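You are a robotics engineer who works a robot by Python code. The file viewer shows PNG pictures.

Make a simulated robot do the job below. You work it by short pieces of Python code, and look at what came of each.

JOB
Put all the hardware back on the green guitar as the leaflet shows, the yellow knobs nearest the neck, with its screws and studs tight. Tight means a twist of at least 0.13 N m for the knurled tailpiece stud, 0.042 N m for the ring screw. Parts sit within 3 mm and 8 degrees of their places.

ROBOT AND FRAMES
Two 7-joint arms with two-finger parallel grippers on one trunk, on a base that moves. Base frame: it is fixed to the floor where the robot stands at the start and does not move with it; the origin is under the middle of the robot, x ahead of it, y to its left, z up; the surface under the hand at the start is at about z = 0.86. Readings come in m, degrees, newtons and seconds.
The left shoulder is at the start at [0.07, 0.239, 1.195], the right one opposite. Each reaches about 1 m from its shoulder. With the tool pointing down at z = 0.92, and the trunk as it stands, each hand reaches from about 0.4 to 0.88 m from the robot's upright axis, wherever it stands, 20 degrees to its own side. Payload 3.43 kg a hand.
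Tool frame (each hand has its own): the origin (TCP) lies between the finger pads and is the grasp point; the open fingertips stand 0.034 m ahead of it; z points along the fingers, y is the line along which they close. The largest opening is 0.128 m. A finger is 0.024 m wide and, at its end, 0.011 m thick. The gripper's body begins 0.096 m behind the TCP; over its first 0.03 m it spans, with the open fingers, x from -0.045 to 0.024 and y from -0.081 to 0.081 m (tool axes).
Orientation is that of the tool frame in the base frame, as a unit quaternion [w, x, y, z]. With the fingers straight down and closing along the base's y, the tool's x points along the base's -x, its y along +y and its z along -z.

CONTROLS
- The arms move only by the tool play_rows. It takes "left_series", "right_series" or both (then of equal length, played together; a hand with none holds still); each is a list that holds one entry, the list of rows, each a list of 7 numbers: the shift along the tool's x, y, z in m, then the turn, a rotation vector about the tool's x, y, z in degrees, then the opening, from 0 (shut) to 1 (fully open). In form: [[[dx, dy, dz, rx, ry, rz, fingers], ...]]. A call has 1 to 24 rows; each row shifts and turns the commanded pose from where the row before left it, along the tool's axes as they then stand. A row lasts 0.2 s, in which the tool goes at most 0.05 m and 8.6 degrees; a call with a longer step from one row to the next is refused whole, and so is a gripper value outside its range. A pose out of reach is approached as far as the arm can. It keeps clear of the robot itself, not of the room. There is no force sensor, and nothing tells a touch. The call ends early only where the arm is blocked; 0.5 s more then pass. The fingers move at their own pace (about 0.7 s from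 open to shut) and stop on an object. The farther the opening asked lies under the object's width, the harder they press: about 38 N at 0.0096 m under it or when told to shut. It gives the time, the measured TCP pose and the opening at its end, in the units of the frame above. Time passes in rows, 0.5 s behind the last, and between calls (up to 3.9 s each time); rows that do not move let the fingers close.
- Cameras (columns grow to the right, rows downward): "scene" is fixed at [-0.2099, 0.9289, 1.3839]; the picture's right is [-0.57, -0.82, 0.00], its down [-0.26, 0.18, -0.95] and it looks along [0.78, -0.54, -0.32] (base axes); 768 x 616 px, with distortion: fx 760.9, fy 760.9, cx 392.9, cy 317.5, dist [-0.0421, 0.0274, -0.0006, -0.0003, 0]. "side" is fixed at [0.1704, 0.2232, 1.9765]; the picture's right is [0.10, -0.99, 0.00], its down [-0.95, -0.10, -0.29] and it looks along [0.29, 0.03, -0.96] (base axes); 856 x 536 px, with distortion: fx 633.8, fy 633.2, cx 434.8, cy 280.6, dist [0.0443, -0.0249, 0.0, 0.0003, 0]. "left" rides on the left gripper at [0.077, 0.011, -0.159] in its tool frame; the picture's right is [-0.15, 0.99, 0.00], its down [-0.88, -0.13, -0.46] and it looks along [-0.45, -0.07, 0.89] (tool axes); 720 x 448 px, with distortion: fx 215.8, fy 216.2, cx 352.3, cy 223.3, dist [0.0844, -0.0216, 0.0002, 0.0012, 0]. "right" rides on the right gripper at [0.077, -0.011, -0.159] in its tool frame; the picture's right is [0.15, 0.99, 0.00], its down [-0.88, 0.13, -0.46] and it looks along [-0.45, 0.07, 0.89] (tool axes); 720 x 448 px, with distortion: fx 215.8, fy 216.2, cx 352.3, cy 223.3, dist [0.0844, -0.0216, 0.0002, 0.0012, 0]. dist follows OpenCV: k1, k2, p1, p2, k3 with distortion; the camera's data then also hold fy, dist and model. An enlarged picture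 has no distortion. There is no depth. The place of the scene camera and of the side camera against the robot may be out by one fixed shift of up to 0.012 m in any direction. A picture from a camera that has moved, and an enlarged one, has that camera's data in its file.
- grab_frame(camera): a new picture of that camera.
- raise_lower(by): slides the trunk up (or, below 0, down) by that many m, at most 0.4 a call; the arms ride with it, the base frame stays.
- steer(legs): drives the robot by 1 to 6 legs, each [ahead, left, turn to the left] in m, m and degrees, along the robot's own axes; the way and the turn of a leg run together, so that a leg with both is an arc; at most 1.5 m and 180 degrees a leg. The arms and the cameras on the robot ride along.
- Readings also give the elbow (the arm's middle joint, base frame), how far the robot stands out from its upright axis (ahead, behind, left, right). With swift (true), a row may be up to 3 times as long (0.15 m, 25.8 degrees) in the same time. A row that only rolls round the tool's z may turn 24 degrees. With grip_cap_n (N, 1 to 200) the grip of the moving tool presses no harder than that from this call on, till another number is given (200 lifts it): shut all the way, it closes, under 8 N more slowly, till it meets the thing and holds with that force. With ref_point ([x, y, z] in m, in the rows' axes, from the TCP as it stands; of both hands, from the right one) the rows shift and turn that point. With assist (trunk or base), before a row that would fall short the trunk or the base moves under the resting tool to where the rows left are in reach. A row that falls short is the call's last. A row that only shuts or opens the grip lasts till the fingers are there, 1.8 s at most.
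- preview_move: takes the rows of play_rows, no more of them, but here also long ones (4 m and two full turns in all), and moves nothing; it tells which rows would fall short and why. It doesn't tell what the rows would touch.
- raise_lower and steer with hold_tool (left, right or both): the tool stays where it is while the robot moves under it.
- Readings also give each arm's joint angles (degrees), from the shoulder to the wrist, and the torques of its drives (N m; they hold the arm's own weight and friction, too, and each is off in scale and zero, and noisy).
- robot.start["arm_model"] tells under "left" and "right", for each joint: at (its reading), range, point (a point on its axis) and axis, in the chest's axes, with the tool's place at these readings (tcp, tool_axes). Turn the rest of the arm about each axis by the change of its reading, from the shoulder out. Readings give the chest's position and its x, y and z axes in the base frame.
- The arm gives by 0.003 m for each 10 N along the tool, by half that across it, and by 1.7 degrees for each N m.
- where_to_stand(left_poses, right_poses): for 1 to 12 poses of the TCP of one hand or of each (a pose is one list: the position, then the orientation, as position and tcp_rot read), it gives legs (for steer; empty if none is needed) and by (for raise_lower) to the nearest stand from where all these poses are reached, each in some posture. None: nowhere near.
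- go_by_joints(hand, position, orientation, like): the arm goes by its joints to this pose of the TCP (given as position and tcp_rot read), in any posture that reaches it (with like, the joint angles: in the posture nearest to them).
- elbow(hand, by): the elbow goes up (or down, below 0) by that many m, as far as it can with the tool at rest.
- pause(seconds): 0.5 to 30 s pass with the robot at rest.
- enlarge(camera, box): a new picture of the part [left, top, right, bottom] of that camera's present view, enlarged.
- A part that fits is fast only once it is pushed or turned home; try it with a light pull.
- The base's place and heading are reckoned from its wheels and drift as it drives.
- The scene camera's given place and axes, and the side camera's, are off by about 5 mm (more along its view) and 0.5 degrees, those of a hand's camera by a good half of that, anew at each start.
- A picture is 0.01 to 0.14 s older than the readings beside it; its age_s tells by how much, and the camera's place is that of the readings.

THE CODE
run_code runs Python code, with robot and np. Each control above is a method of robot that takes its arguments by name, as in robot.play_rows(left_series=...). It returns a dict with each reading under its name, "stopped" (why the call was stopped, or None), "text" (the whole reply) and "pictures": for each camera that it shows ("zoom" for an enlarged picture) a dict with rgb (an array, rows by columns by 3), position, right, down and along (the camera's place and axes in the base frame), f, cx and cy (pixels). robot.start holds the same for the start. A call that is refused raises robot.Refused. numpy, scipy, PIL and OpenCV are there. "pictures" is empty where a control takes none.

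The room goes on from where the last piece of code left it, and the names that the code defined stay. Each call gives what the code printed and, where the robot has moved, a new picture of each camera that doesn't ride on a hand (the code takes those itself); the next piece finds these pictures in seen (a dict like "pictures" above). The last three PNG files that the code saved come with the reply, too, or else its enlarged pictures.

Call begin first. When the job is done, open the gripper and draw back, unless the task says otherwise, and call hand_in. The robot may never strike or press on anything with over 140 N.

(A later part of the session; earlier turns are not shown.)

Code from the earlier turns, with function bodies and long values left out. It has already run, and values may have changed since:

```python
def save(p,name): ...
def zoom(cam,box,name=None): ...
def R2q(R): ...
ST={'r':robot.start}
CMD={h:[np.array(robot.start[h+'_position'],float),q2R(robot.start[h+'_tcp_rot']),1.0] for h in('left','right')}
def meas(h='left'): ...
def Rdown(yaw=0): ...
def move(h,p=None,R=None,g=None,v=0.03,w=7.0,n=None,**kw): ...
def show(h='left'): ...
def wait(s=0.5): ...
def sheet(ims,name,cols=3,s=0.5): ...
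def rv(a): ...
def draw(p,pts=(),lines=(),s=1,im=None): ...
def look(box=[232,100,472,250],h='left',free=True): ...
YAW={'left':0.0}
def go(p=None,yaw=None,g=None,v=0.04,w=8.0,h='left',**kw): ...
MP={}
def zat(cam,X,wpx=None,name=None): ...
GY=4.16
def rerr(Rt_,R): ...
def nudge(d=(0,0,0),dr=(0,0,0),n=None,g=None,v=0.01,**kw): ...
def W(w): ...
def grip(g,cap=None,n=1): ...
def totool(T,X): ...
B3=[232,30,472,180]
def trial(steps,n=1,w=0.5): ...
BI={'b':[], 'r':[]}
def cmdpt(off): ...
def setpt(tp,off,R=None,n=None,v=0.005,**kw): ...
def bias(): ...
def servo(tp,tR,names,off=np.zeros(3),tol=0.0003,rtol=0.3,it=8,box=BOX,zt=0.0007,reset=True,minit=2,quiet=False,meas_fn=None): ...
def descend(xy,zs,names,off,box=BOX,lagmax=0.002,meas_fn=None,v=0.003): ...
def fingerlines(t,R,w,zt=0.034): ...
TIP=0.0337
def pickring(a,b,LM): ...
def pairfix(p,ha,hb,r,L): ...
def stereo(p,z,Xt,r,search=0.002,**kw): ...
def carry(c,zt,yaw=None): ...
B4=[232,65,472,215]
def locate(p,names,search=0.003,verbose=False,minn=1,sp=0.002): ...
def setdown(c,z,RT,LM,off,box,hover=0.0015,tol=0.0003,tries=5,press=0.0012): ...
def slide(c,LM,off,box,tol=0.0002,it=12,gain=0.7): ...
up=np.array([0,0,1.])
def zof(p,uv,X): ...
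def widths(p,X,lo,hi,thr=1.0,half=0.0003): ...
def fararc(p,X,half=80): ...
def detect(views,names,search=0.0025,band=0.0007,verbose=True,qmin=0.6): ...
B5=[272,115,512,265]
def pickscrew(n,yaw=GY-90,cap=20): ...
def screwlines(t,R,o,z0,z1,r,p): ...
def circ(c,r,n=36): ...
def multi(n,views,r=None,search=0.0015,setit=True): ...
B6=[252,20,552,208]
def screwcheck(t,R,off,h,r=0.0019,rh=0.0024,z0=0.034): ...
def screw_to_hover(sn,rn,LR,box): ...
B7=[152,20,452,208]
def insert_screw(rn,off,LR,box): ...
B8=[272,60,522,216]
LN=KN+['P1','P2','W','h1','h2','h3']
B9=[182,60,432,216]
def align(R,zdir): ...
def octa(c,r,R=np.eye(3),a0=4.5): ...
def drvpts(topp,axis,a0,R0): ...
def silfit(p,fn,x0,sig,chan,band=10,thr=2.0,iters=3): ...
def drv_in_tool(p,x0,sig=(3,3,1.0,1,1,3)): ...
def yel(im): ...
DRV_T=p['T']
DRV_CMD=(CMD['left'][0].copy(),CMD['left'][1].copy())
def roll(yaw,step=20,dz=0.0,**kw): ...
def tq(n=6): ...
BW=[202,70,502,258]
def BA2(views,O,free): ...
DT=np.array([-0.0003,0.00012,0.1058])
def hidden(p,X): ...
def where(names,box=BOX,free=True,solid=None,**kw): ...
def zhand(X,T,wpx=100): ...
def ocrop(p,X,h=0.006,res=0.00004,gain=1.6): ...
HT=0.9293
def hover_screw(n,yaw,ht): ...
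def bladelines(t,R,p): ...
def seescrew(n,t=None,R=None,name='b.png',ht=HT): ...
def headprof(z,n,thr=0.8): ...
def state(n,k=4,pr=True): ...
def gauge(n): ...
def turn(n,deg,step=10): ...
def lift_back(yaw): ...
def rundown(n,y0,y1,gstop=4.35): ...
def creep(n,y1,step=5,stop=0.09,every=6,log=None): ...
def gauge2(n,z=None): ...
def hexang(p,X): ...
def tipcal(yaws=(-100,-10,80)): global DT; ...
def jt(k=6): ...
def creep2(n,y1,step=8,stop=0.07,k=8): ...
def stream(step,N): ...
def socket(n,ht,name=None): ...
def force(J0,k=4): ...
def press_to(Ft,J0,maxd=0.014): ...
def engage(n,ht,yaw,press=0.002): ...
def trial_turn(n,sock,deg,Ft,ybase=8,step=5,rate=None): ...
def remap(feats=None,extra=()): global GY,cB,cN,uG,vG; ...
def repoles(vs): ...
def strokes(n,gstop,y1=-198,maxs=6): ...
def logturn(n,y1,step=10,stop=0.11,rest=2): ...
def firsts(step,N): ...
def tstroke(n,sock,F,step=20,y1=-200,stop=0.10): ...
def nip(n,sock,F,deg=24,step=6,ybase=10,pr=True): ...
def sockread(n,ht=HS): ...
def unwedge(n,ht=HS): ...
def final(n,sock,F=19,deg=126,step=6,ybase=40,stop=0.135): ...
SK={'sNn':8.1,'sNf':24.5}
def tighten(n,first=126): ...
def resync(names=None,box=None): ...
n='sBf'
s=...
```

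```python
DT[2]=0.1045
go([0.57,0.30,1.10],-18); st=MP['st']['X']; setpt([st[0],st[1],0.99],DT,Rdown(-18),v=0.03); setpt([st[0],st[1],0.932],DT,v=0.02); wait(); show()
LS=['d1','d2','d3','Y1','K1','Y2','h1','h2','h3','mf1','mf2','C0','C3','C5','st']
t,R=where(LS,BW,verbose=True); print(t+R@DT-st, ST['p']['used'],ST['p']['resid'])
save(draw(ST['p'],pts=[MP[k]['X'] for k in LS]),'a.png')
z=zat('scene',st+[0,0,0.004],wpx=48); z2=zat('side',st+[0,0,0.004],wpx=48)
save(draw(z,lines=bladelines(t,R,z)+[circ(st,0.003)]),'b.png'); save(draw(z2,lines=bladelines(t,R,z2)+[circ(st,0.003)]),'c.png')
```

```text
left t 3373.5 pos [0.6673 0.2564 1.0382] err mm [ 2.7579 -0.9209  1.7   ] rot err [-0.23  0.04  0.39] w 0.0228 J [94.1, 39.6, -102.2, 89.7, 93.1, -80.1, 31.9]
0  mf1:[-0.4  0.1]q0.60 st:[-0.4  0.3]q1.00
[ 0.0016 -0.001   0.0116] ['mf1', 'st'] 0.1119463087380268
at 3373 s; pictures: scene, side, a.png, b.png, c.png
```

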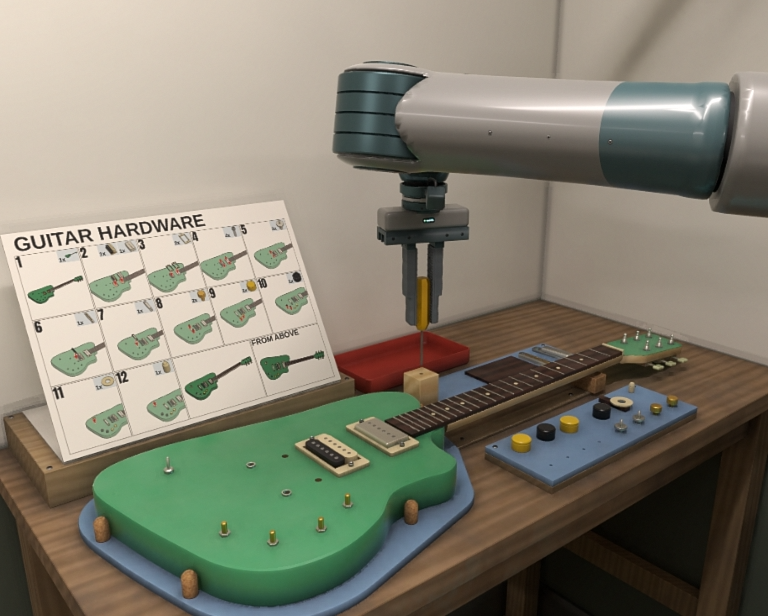

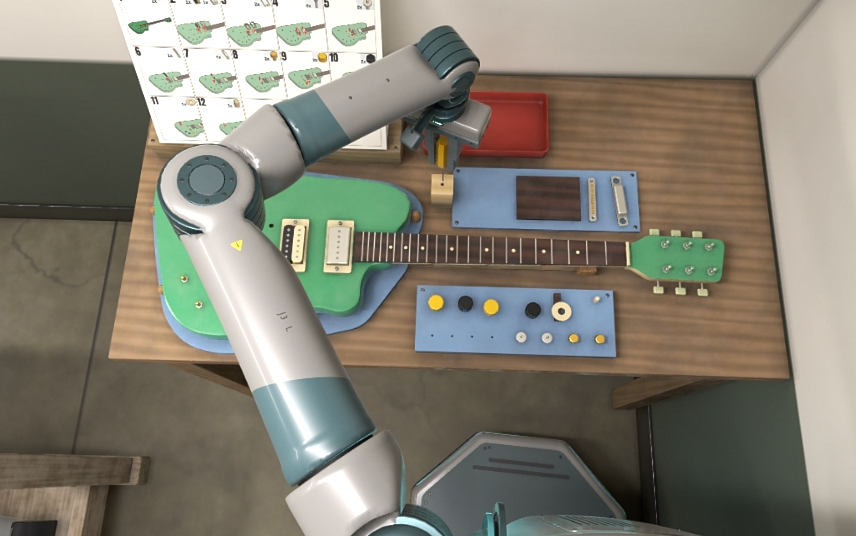

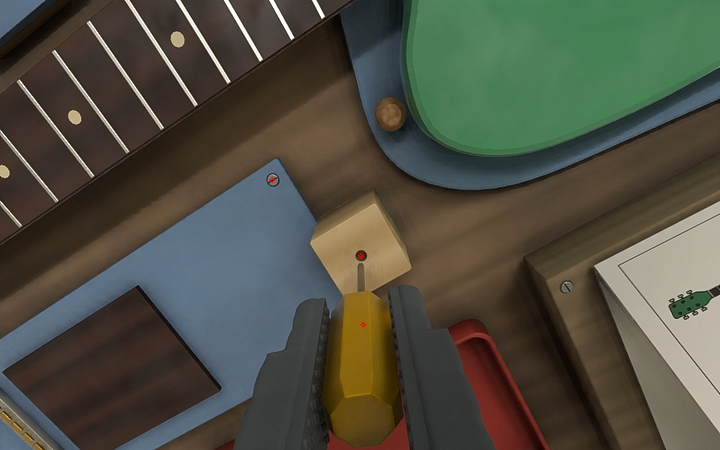

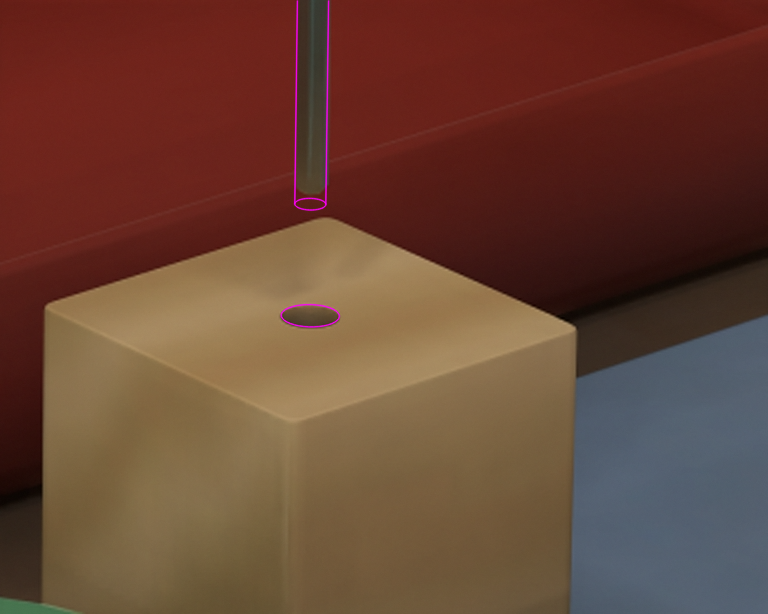

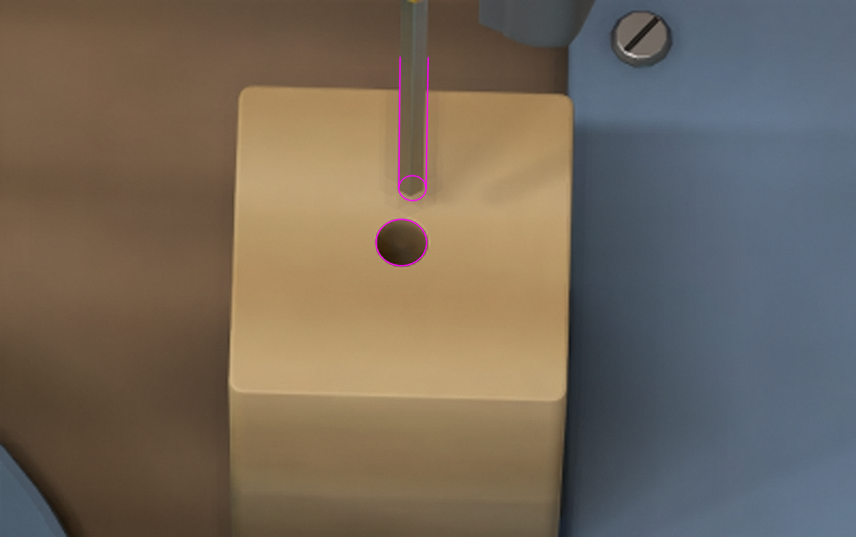

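```python
nudge([-0.0016,0.001,-0.007]); wait()
t,R=where(LS,BW); print(t+R@DT-st); e=(t+R@DT-st)
nudge([-e[0],-e[1],-0.002]); wait(); t,R=where(LS,BW); print(t+R@DT-st)
z=zat('scene',st+[0,0,0.004],wpx=48); z2=zat('side',st+[0,0,0.004],wpx=48)
save(draw(z,lines=bladelines(t,R,z)+[circ(st,0.003)]),'b.png'); save(draw(z2,lines=bladelines(t,R,z2)+[circ(st,0.003)]),'c.png')
e=(t+R@DT-st)
if np.linalg.norm(e[:2])<0.0008:
    b0=meas('left')[0]-CMD['left'][0]
    for dz in(0.004,0.004,0.015,0.015,0.01):
        nudge([0,0,-dz],v=0.005); wait(); p=meas('left')[0]; l=p-CMD['left'][0]-b0; print(p,(l*1e3).round(1))
        if l[2]>0.002: break
    save(zat('scene',st+[0,0,0.02],wpx=100),'a.png')
```

```text
[ 0.0001 -0.0006  0.0042]
[ 0.0011 -0.0002  0.0017]
at 3376 s; pictures: scene, side, b.png, c.png
```

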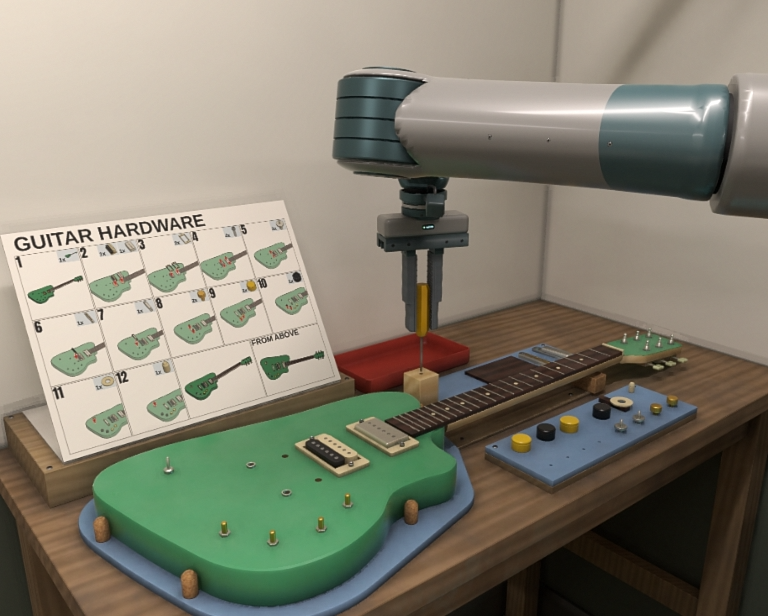

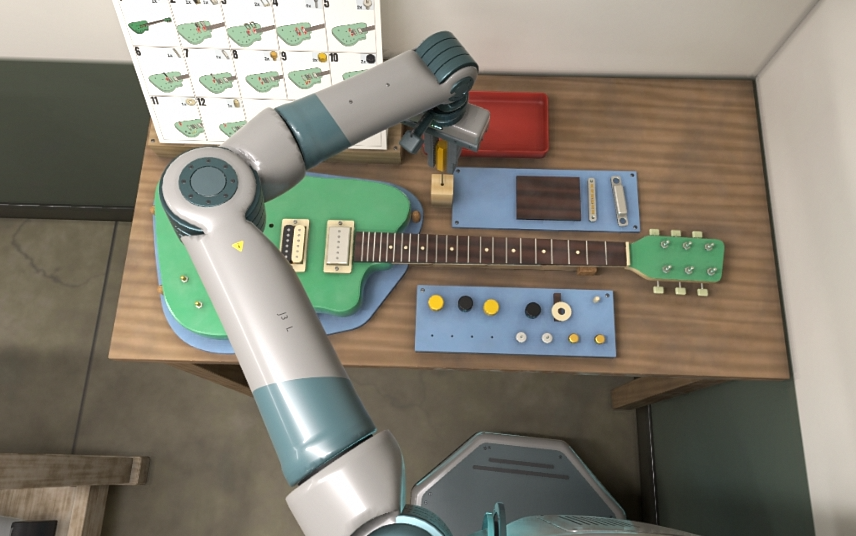

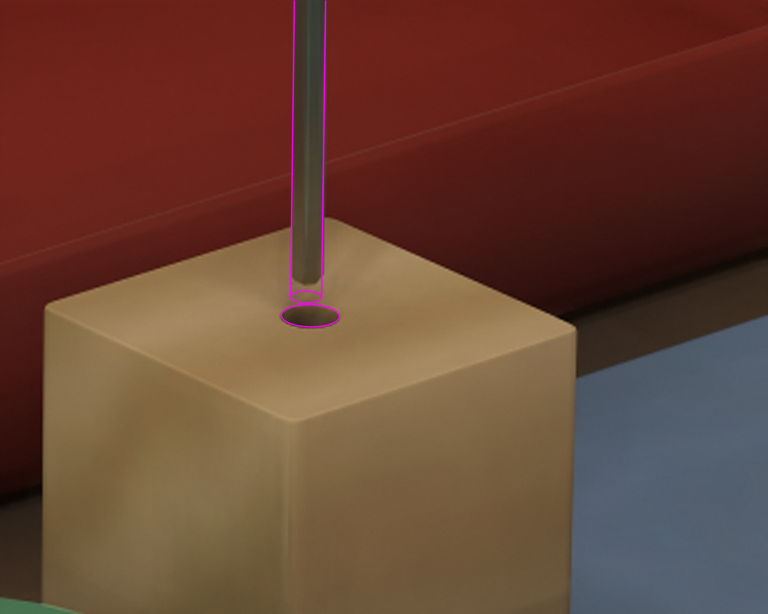

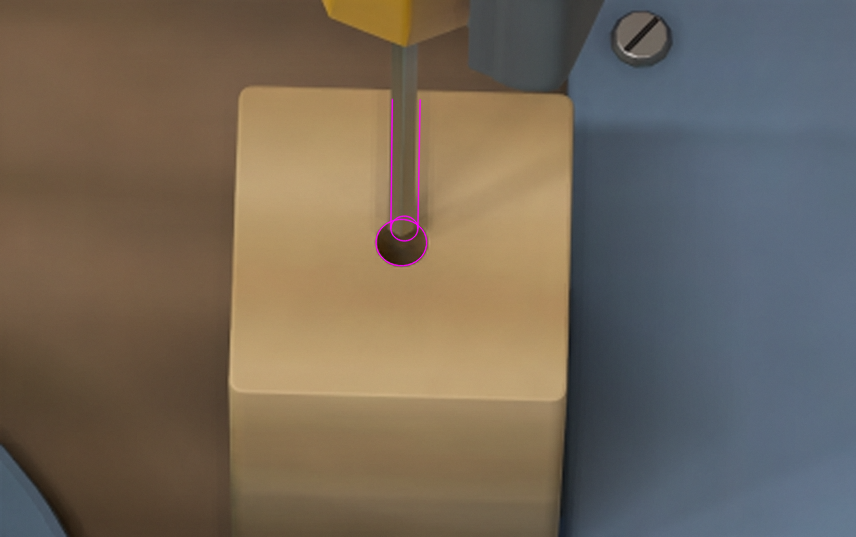

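```python
nudge([-0.0006,0.0002,0]); wait()
b0=meas('left')[0]-CMD['left'][0]
for dz in(0.004,0.004,0.015,0.015,0.012,0.004,0.002,0.002,0.002,0.002):
    nudge([0,0,-dz],v=0.005); wait(); p=meas('left')[0]; l=p-CMD['left'][0]-b0; print(p,(l*1e3).round(1))
    if l[2]>0.0015: break
save(zat('scene',st+[0,0,0.02],wpx=100),'a.png')
```

```text
[0.6645 0.2582 1.0259] [ 0.  -0.3  1.4]
[0.6634 0.2587 1.0191] [-1.1  0.2 -1.4]
[0.6655 0.2586 1.0052] [ 1.   0.1 -0.3]
[0.6641 0.2597 0.9899] [-0.4  1.2 -0.6]
[0.664  0.2595 0.9796] [-0.5  1.   1.1]
[0.6656 0.2586 0.9758] [1.1 0.1 1.3]
[0.6634 0.2591 0.9723] [-1.1  0.6 -0.2]
[0.6641 0.2599 0.97  ] [-0.4  1.4 -0.5]
[0.6643 0.2599 0.9686] [-0.2  1.4  0.1]
[0.6641 0.2599 0.9686] [-0.4  1.4  2.1]
at 3390 s; pictures: scene, side, a.png
```

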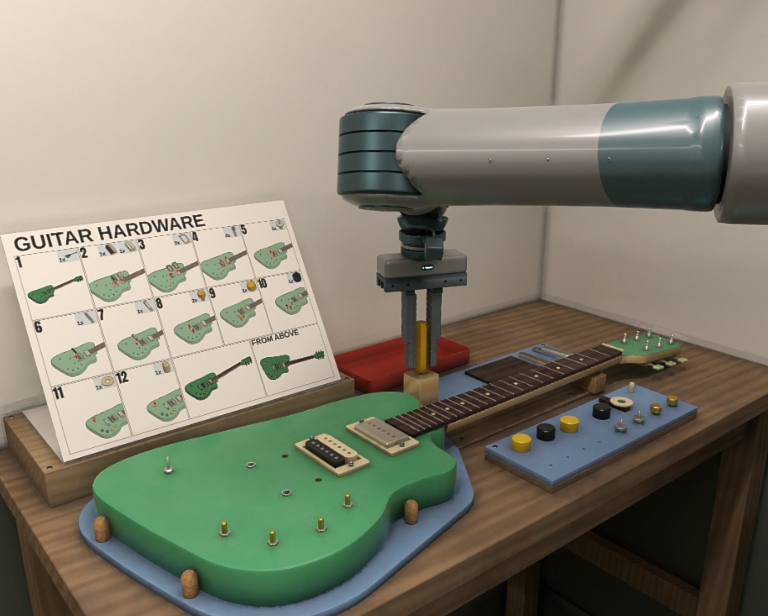

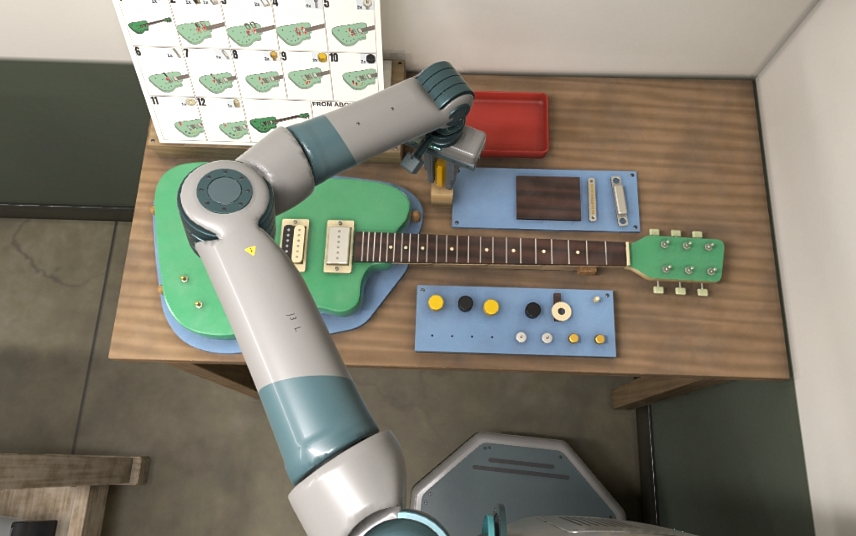

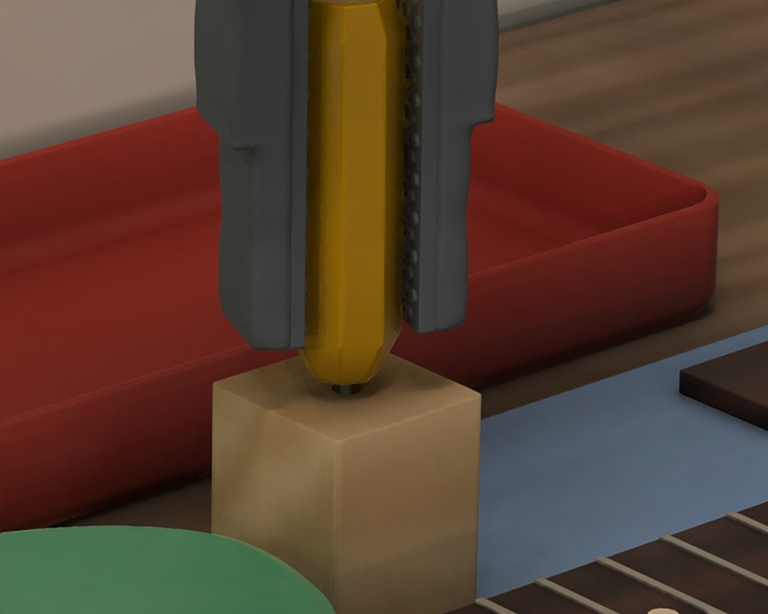

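```python
nudge([0,0,0.0012]); grip(W(0.028),cap=20); grip(W(0.05)); ST['solid']=False
go(CMD['left'][0]+[0,0,0.10],v=0.02); wait(); save(zat('scene',st+[0,0,0.035],wpx=128),'c.png')
go([0.45,0.10,1.10],GY-90); wait(); resync(); move('left',R=Rdown(YAW['left']))
a=zoom('scene',[10,305,138,408]); b=zoom('scene',[100,275,228,378]); c=zoom('scene',[190,255,318,358]); d=zoom('scene',[200,200,328,303])
sheet([a,b,c,d],'a.png',cols=2,s=1)
a=zoom('scene',[50,365,178,468]); b=zoom('scene',[150,335,278,438]); c=zoom('scene',[235,315,343,402]); d=zat('side',[0.74,0.45,0.93],wpx=142)
sheet([a,b,c,d],'b.png',cols=2,s=1)
```

```text
resync [ 1.2 -0.2  1.1] [-0.03 -0.28  0.02]
at 3403 s; pictures: scene, side, c.png, a.png, b.png
```

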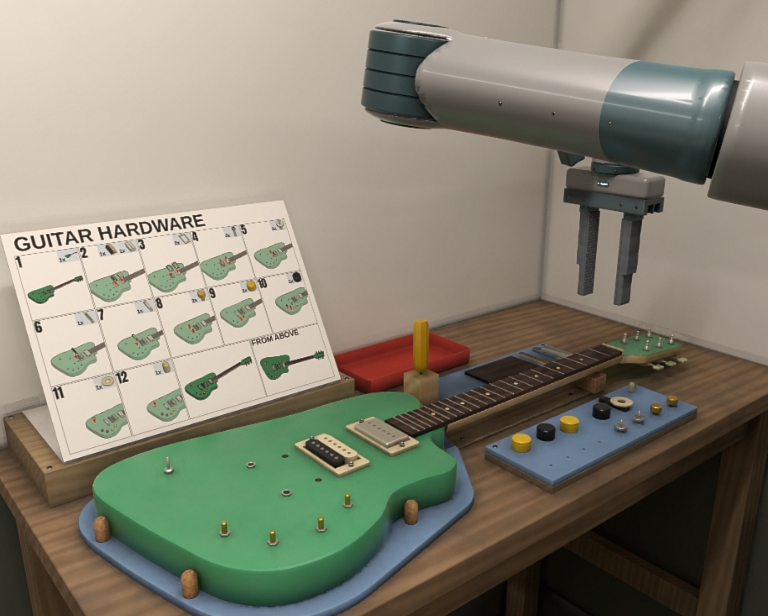

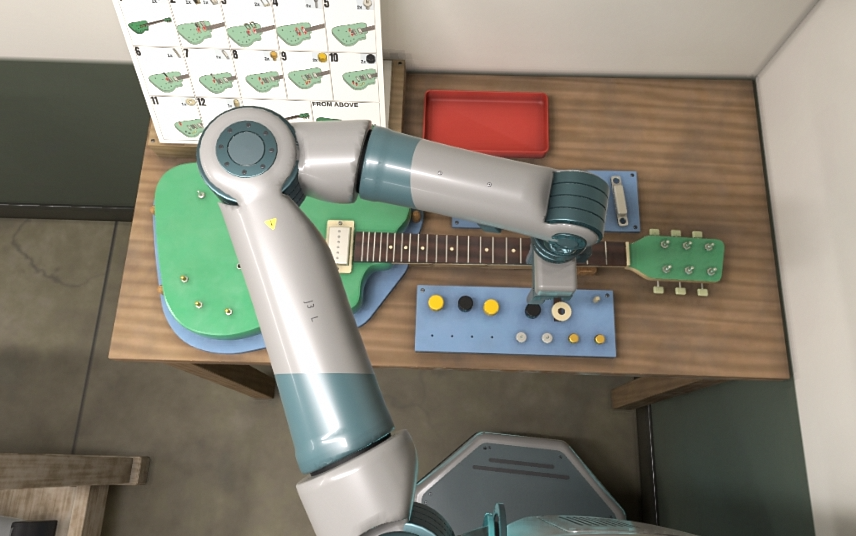

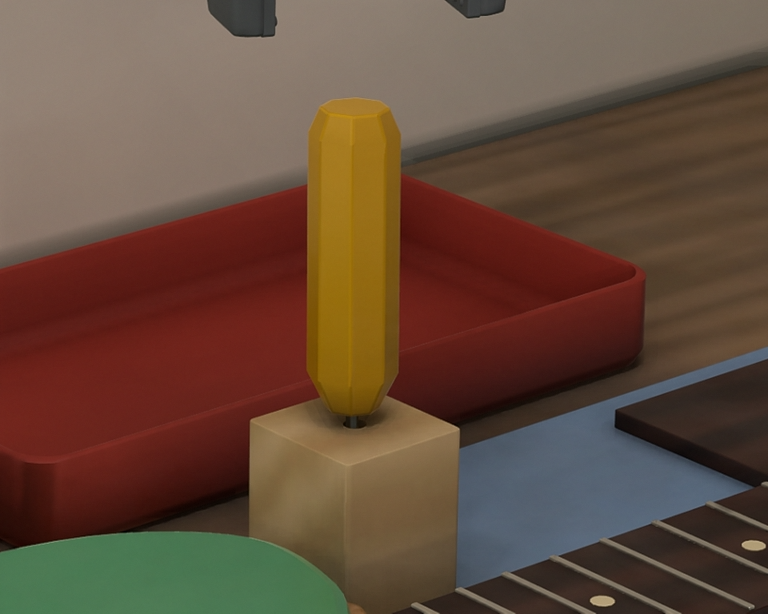

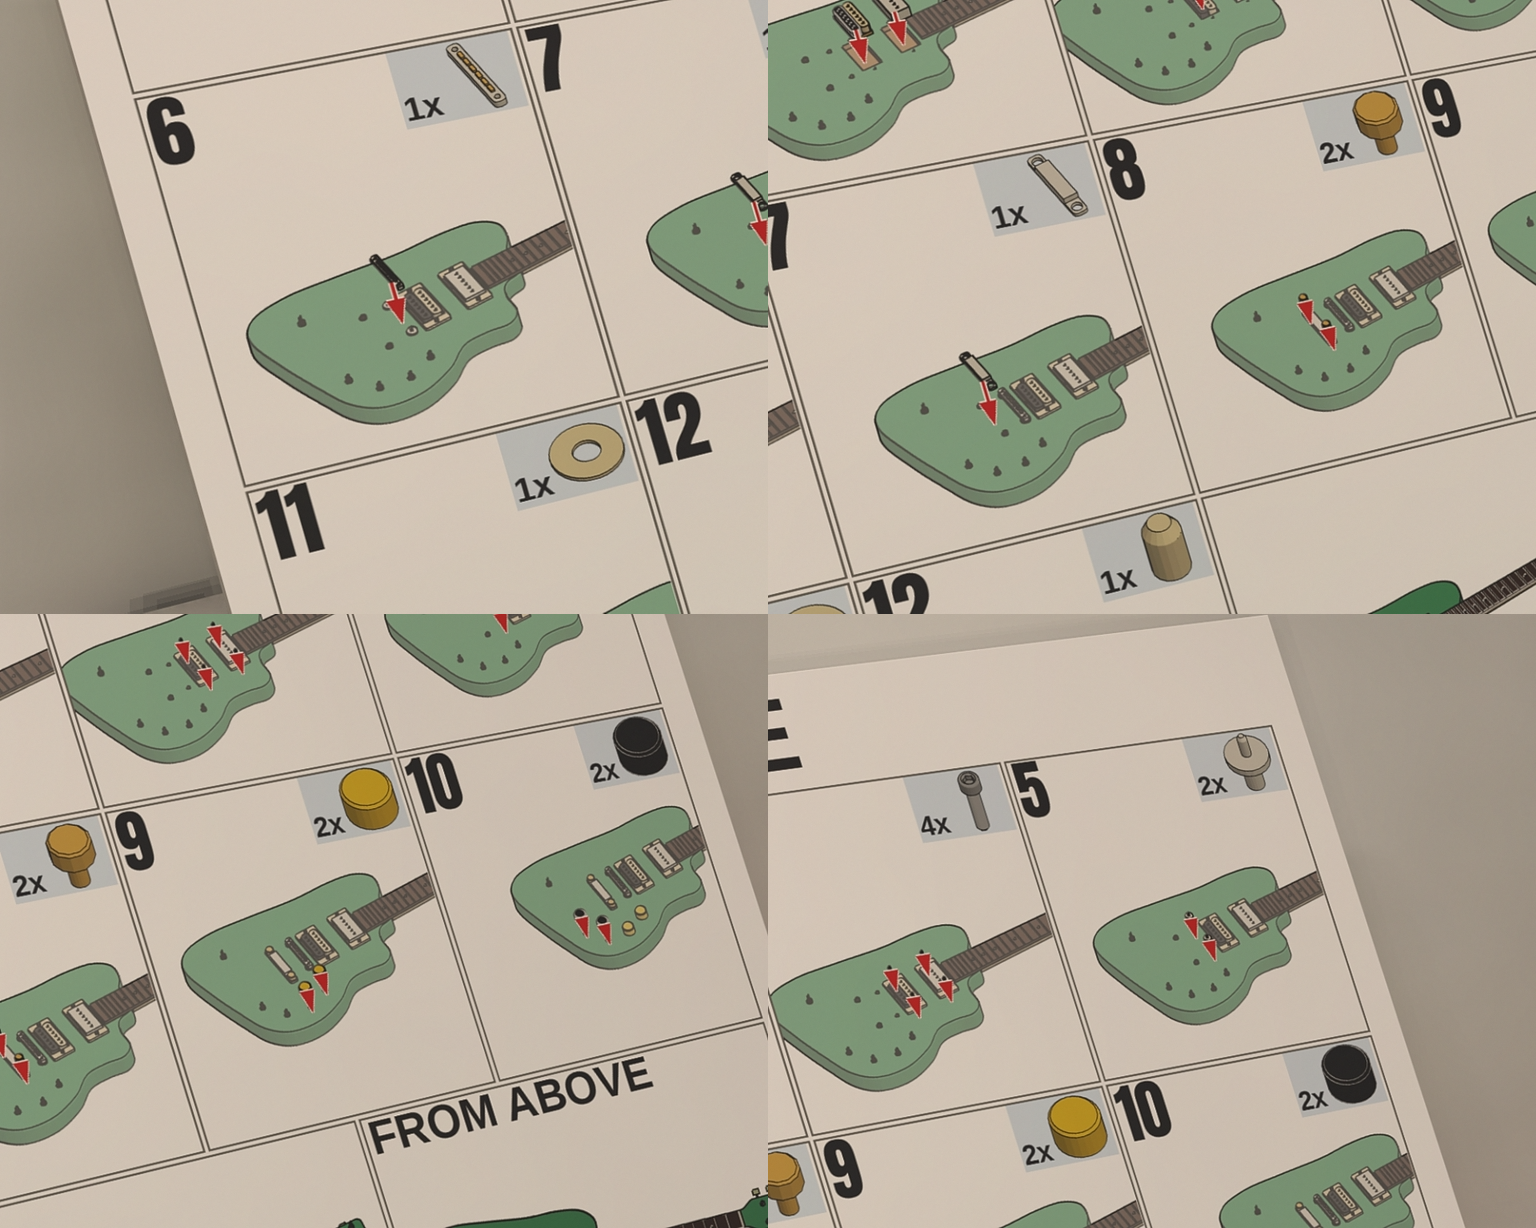

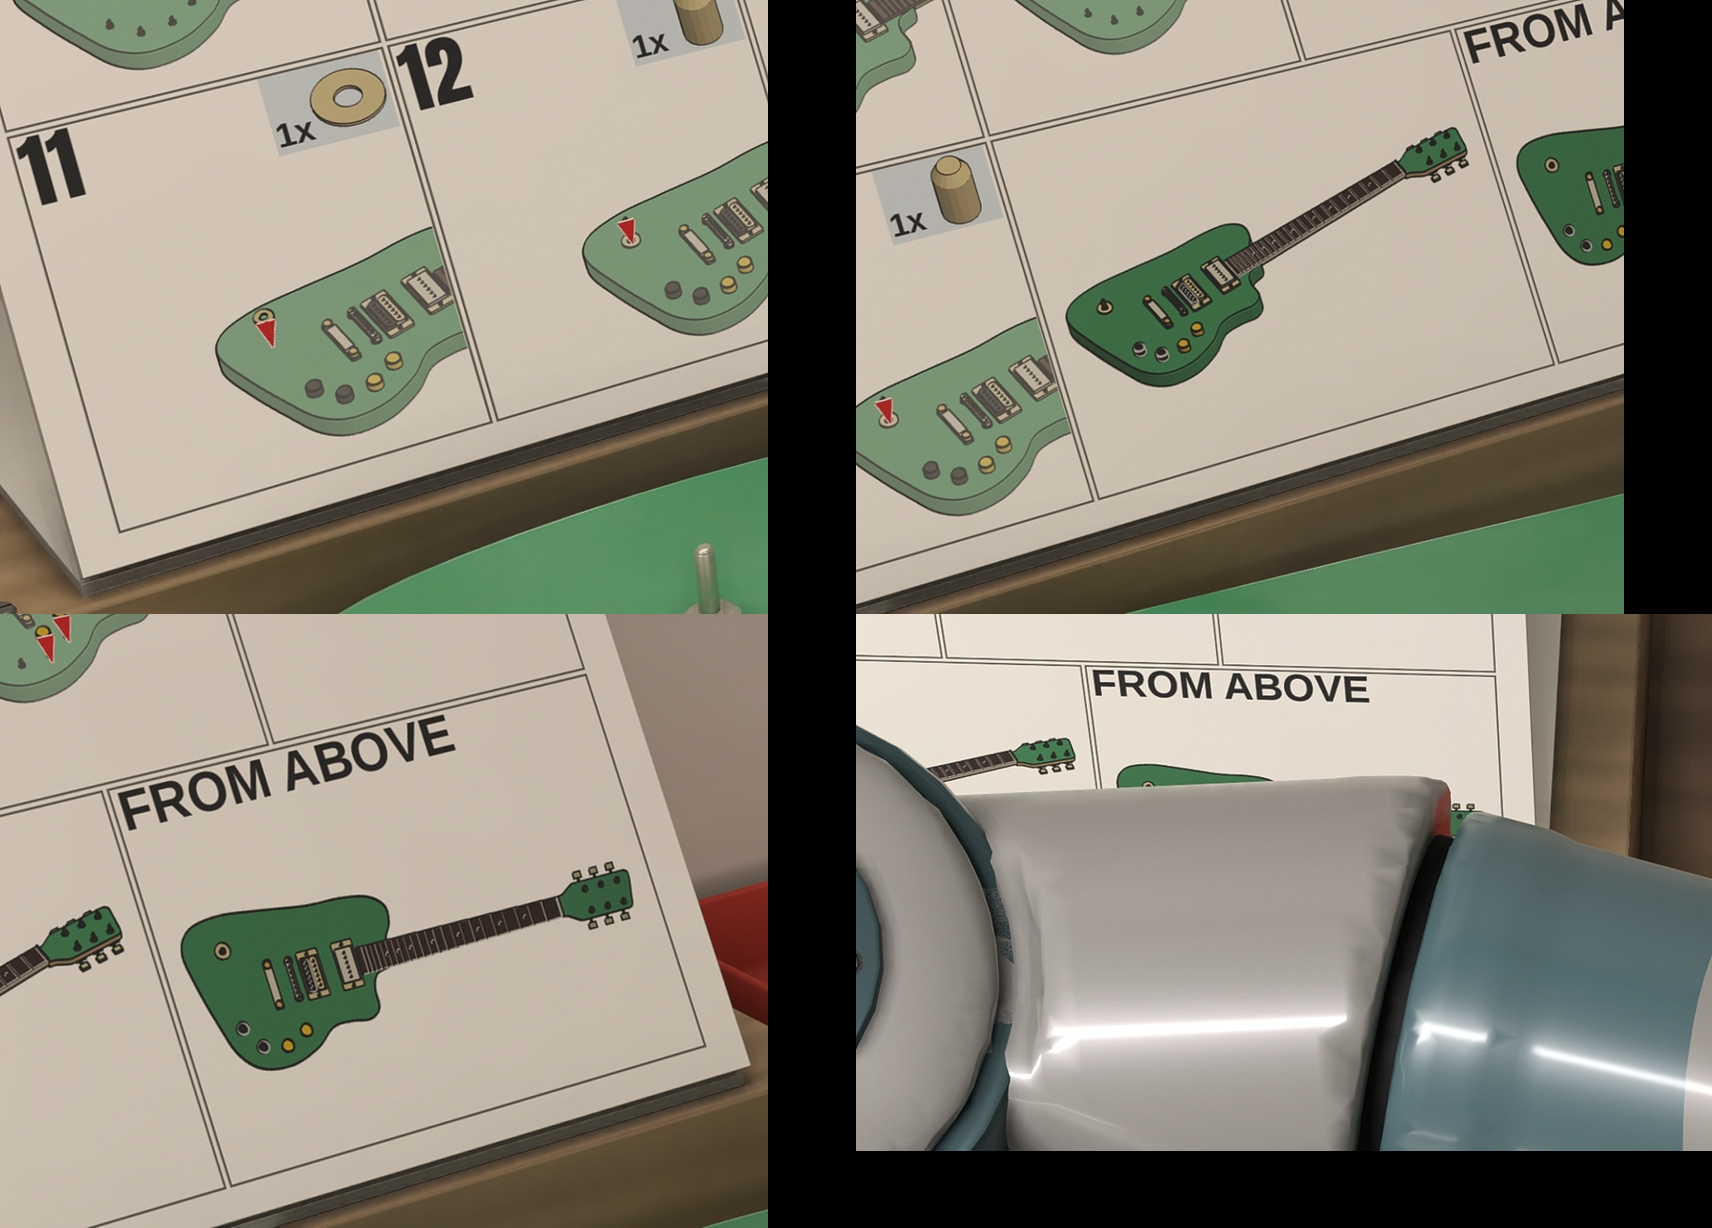

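```python
def vlines(X,r,z0,z1,p):
    d=np.array(X)-p['position']; d[2]=0; d/=np.linalg.norm(d); s=np.cross(up,d)
    return [[np.r_[X[:2],z0]+k*r*s,np.r_[X[:2],z1]+k*r*s] for k in(-1,1)]
ims=[]
for n,w in(('P1',24),('T1',24),('W',40),('Y1',36)):
    X=MP[n]['X']; z=zat('scene',X-[0,0,0.002],wpx=w); ims.append(draw(z,lines=[circ(X,MP[n]['r'])]))
sheet(ims,'a.png',cols=2,s=1)
print({n:(MP[n]['X'],MP[n]['r']) for n in('P1','P2','T1','T2','W','Y1','pn','pf','bn')})
ims=[zat('scene',MP['pn']['X'],wpx=24),zat('scene',MP['bn']['X'],wpx=24),zat('scene',MP['k1']['X']-[0,0,0.005],wpx=32),zat('scene',MP['sw']['X']-[0,0,0.003],wpx=40)]
sheet(ims,'b.png',cols=2,s=1)
```

```text
{'P1': (array([0.403 , 0.0931, 0.8893]), 0.00875), 'P2': (array([0.4063, 0.0482, 0.8892]), 0.00875), 'T1': (array([0.41  , 0.0029, 0.893 ]), 0.0084), 'T2': (array([ 0.413 , -0.0417,  0.893 ]), 0.0084), 'W': (array([0.4562, 0.026 , 0.8905]), 0.017), 'Y1': (array([0.4489, 0.2466, 0.8956]), 0.01325), 'pn': (array([0.4803, 0.5485, 0.9165]), 0.0042), 'pf': (array([0.5541, 0.5539, 0.9166]), 0.0042), 'bn': (array([0.4729, 0.5941, 0.9196]), 0.0042)}
at 3403 s; pictures: a.png, b.png
```

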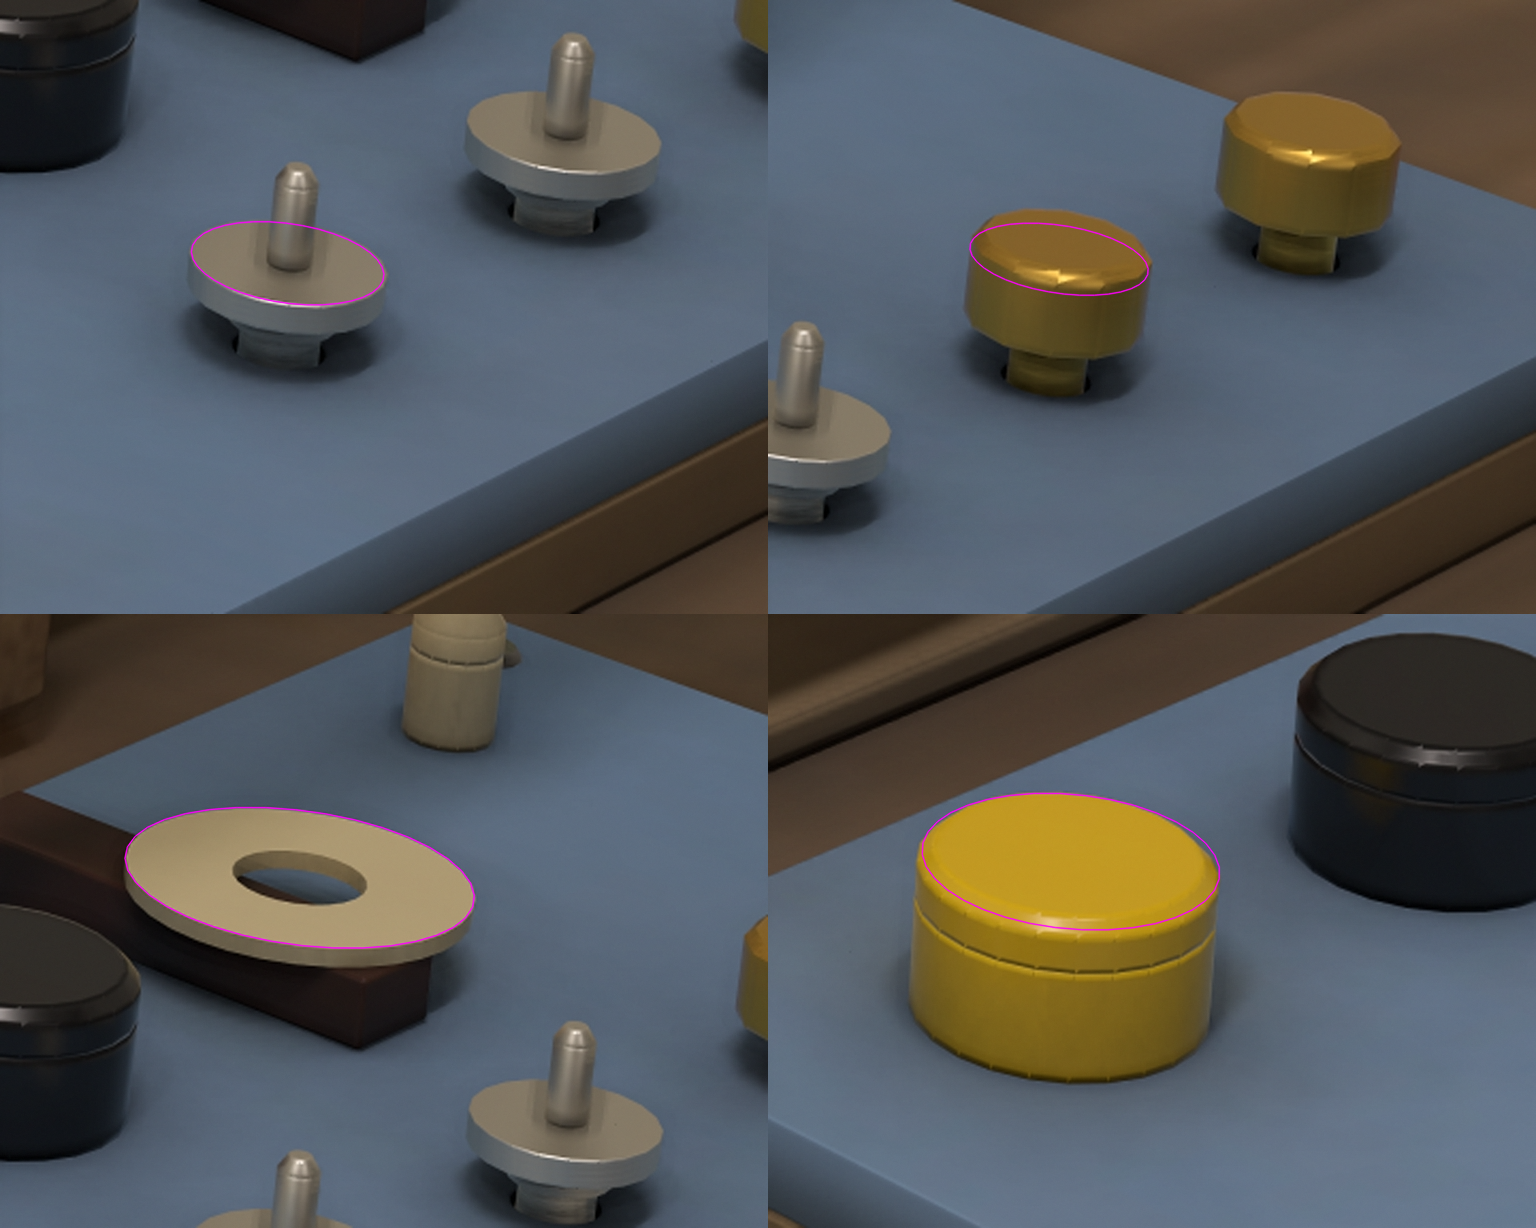

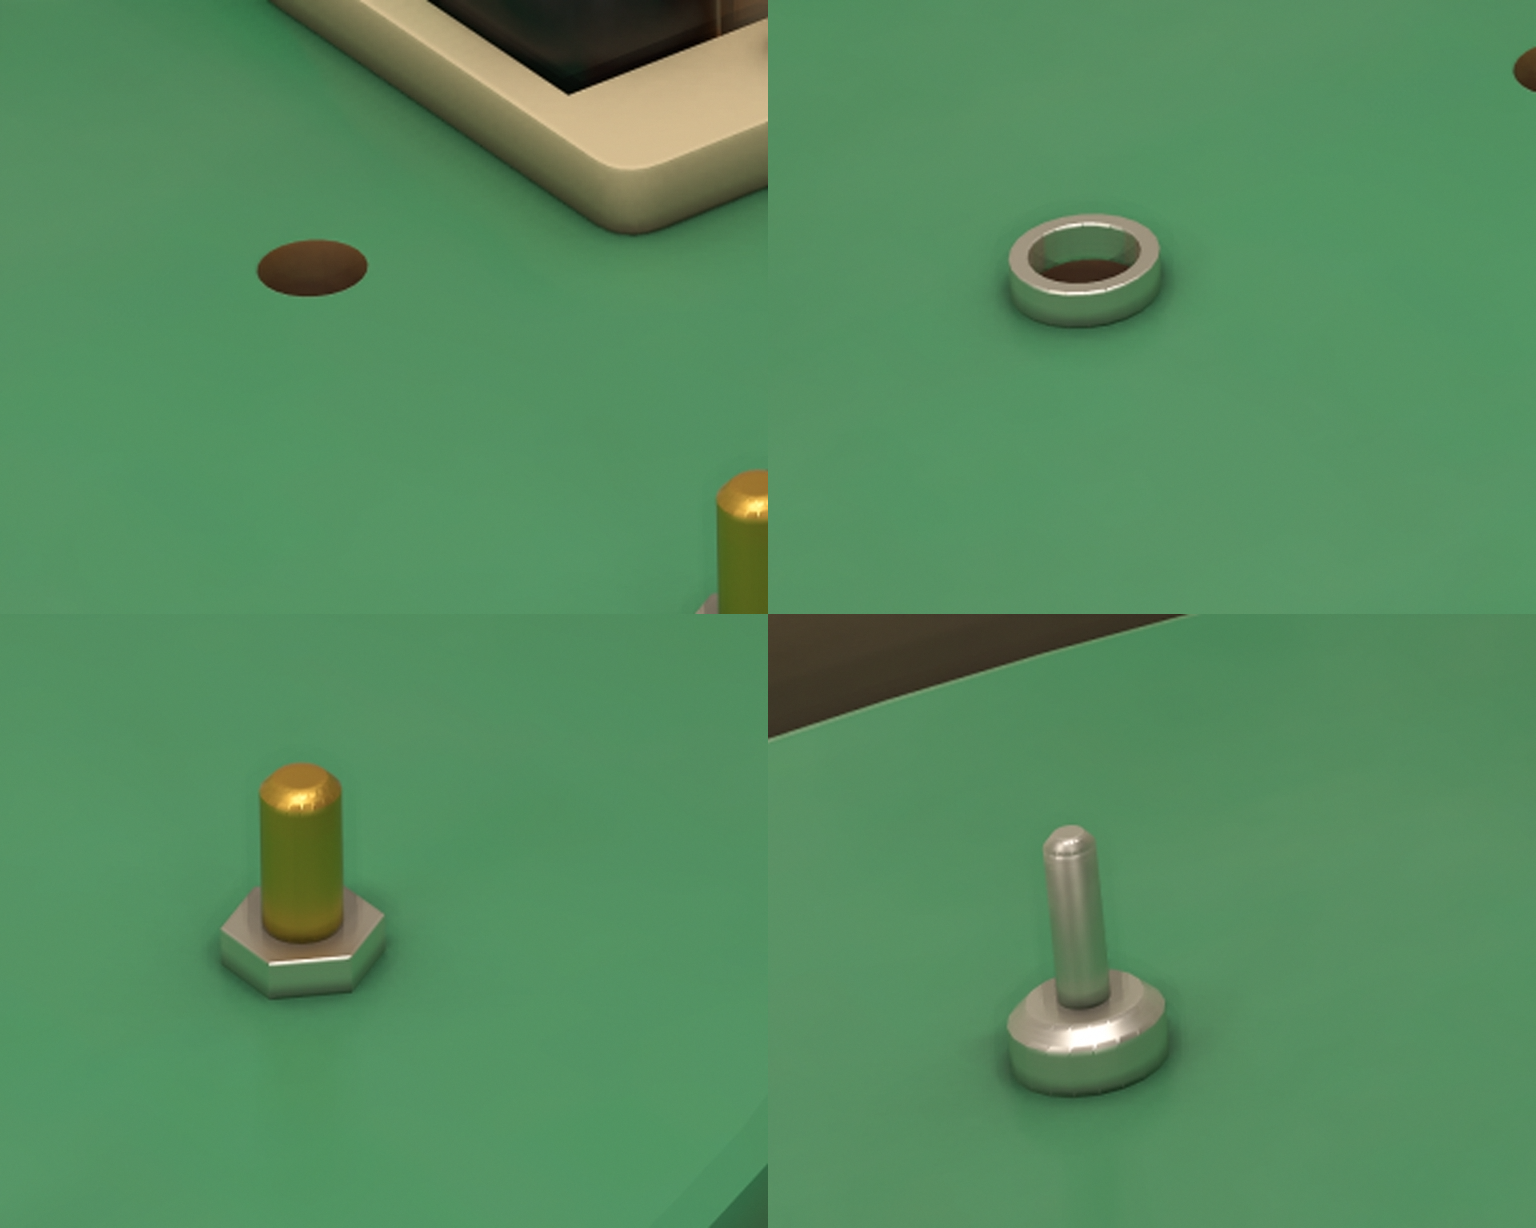

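```python
TP=np.array([0,0,TIP]); RP=Rdown(GY-90)
def hover_pick(n,zt,w,names,box,yaw=None,zh=0.914,X=None):
    X=MP[n]['X'] if X is None else X; yaw=GY-90 if yaw is None else yaw
    go([X[0],X[1],max(CMD['left'][0][2],1.0)],yaw,g=W(w)); go([X[0],X[1],zh+TIP],v=0.02); wait()
    servo([X[0],X[1],zh],Rdown(yaw),names,TP,box=box,minit=3,it=4,tol=0.0004,quiet=True)
    setpt(np.array([X[0],X[1],zt+0.003])-bias(),TP,v=0.005); wait()
    return servo([X[0],X[1],zt],Rdown(yaw),names,TP,box=box,minit=2,it=6,tol=0.0004,zt=0.0005,reset=False,quiet=True)
t,R=hover_pick('P1',0.8905,0.016,LN,B5)
save(draw(ST['p'],pts=[MP[k]['X'] for k in LN]),'a.png'); z=zat('scene',MP['P1']['X'],wpx=48,name='b.png'); show()
```

```text
servo 3 e [ 0.77  0.38 -0.56] rot [ 0.02 -0.13  0.23] b [-0.98 -0.88  0.81] 3 0.33
  servo 5 e [-0.17  0.21  0.53] rot [-0.23 -0.   -0.16] b [-0.16 -0.94 -0.42] 2 0.07
left t 3420.5 pos [0.4023 0.0924 0.9245] err mm [-0.8408 -1.3701  0.4064] rot err [0.17 0.36 0.2 ] w 0.0156 J [81.5, 27.9, -109.5, 129.8, 68.5, -77.7, 20.0]
at 3421 s; pictures: scene, side, a.png, b.png
```

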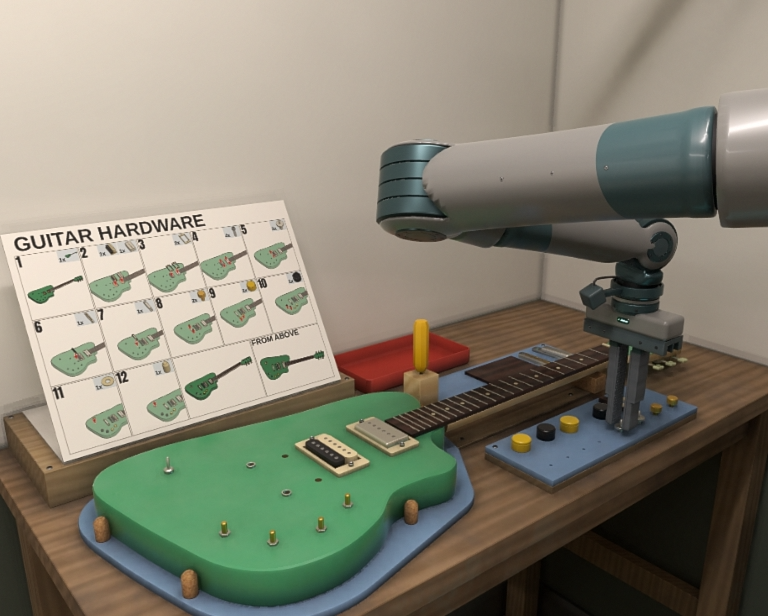

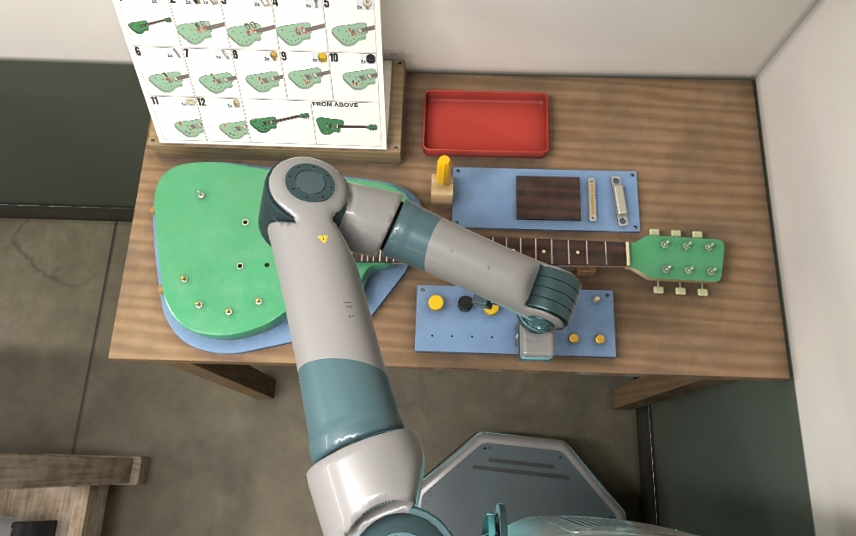

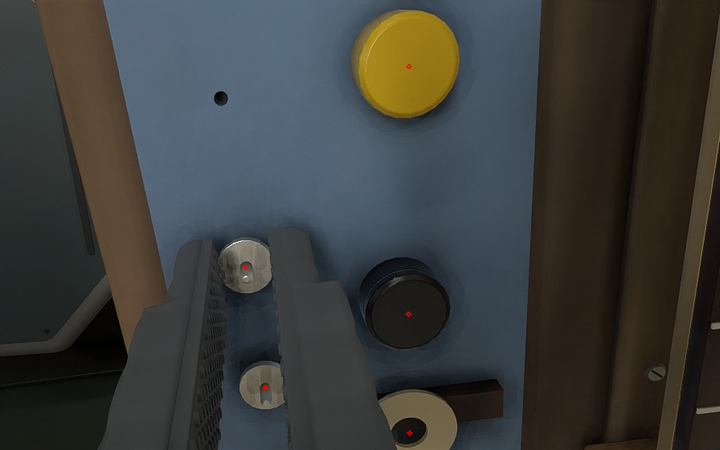

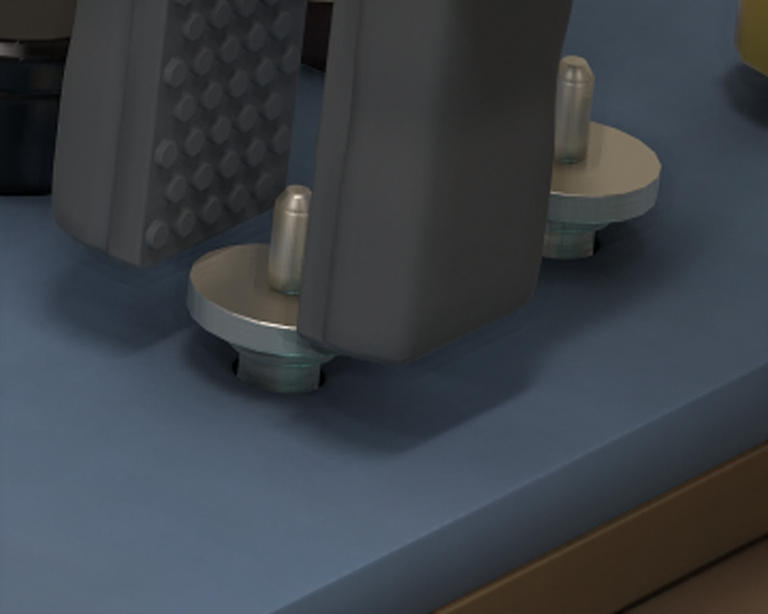

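```python
LN2=['Y1','K1','Y2','K2','P2','W','h1','h2','h3','h4']
grip(W(0.007),cap=30); print(grip(0,cap=30)); t,R=where(LN2,B5,verbose=True); T0=(t,R); print('pin base in tool',totool(T0,MP['P1']['X'])*1e3)
for k in range(2): nudge([0,0,0.008],v=0.004)
nudge([0,0,0.012]); wait(); t,R=where(LN2,B5,verbose=True); show()
z=zat('scene',t+R@[0,0,TIP+0.008],wpx=32); 
def axlines(t,R,off,z0,z1,r,p):
    a=t+R@np.r_[off[:2],z0]; b=t+R@np.r_[off[:2],z1]; d=a-p['position']; s=np.cross(R[:,2],d); s/=np.linalg.norm(s)
    return [[a+k*r*s,b+k*r*s] for k in(-1,1)]
def tcirc(t,R,off,z,r): 
    th=np.linspace(0,2*np.pi,49); return t+(R@np.stack([off[0]+r*np.cos(th),off[1]+r*np.sin(th),np.full(49,z)])).T
o=totool(T0,MP['P1']['X'])
save(np.hstack([draw(z,lines=axlines(t,R,o,o[2]+0.006,o[2]+0.02,0.0038,z)+[tcirc(t,R,o,o[2],0.00875)]),z['rgb']]),'b.png')
save(look([322,170,382,208]),'a.png')
```

```text
0.0023
0  K2:[-0.2  0.7]q0.90 h4:[-0.   0.3]q1.00
pin base in tool [ 0.0886  0.0041 35.8315]
0  K2:[0.6 0.2]q0.77 W:[ 0.6 -0.1]q0.90 h4:[0.5 0. ]q1.00
left t 3426.1 pos [0.4029 0.0928 0.9513] err mm [-0.2408 -0.9701 -0.7936] rot err [-0.15  0.19  0.04] w 0.0023 J [83.9, 28.4, -107.5, 131.9, 71.7, -78.9, 20.6]
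at 3426 s; pictures: scene, side, b.png, a.png
```

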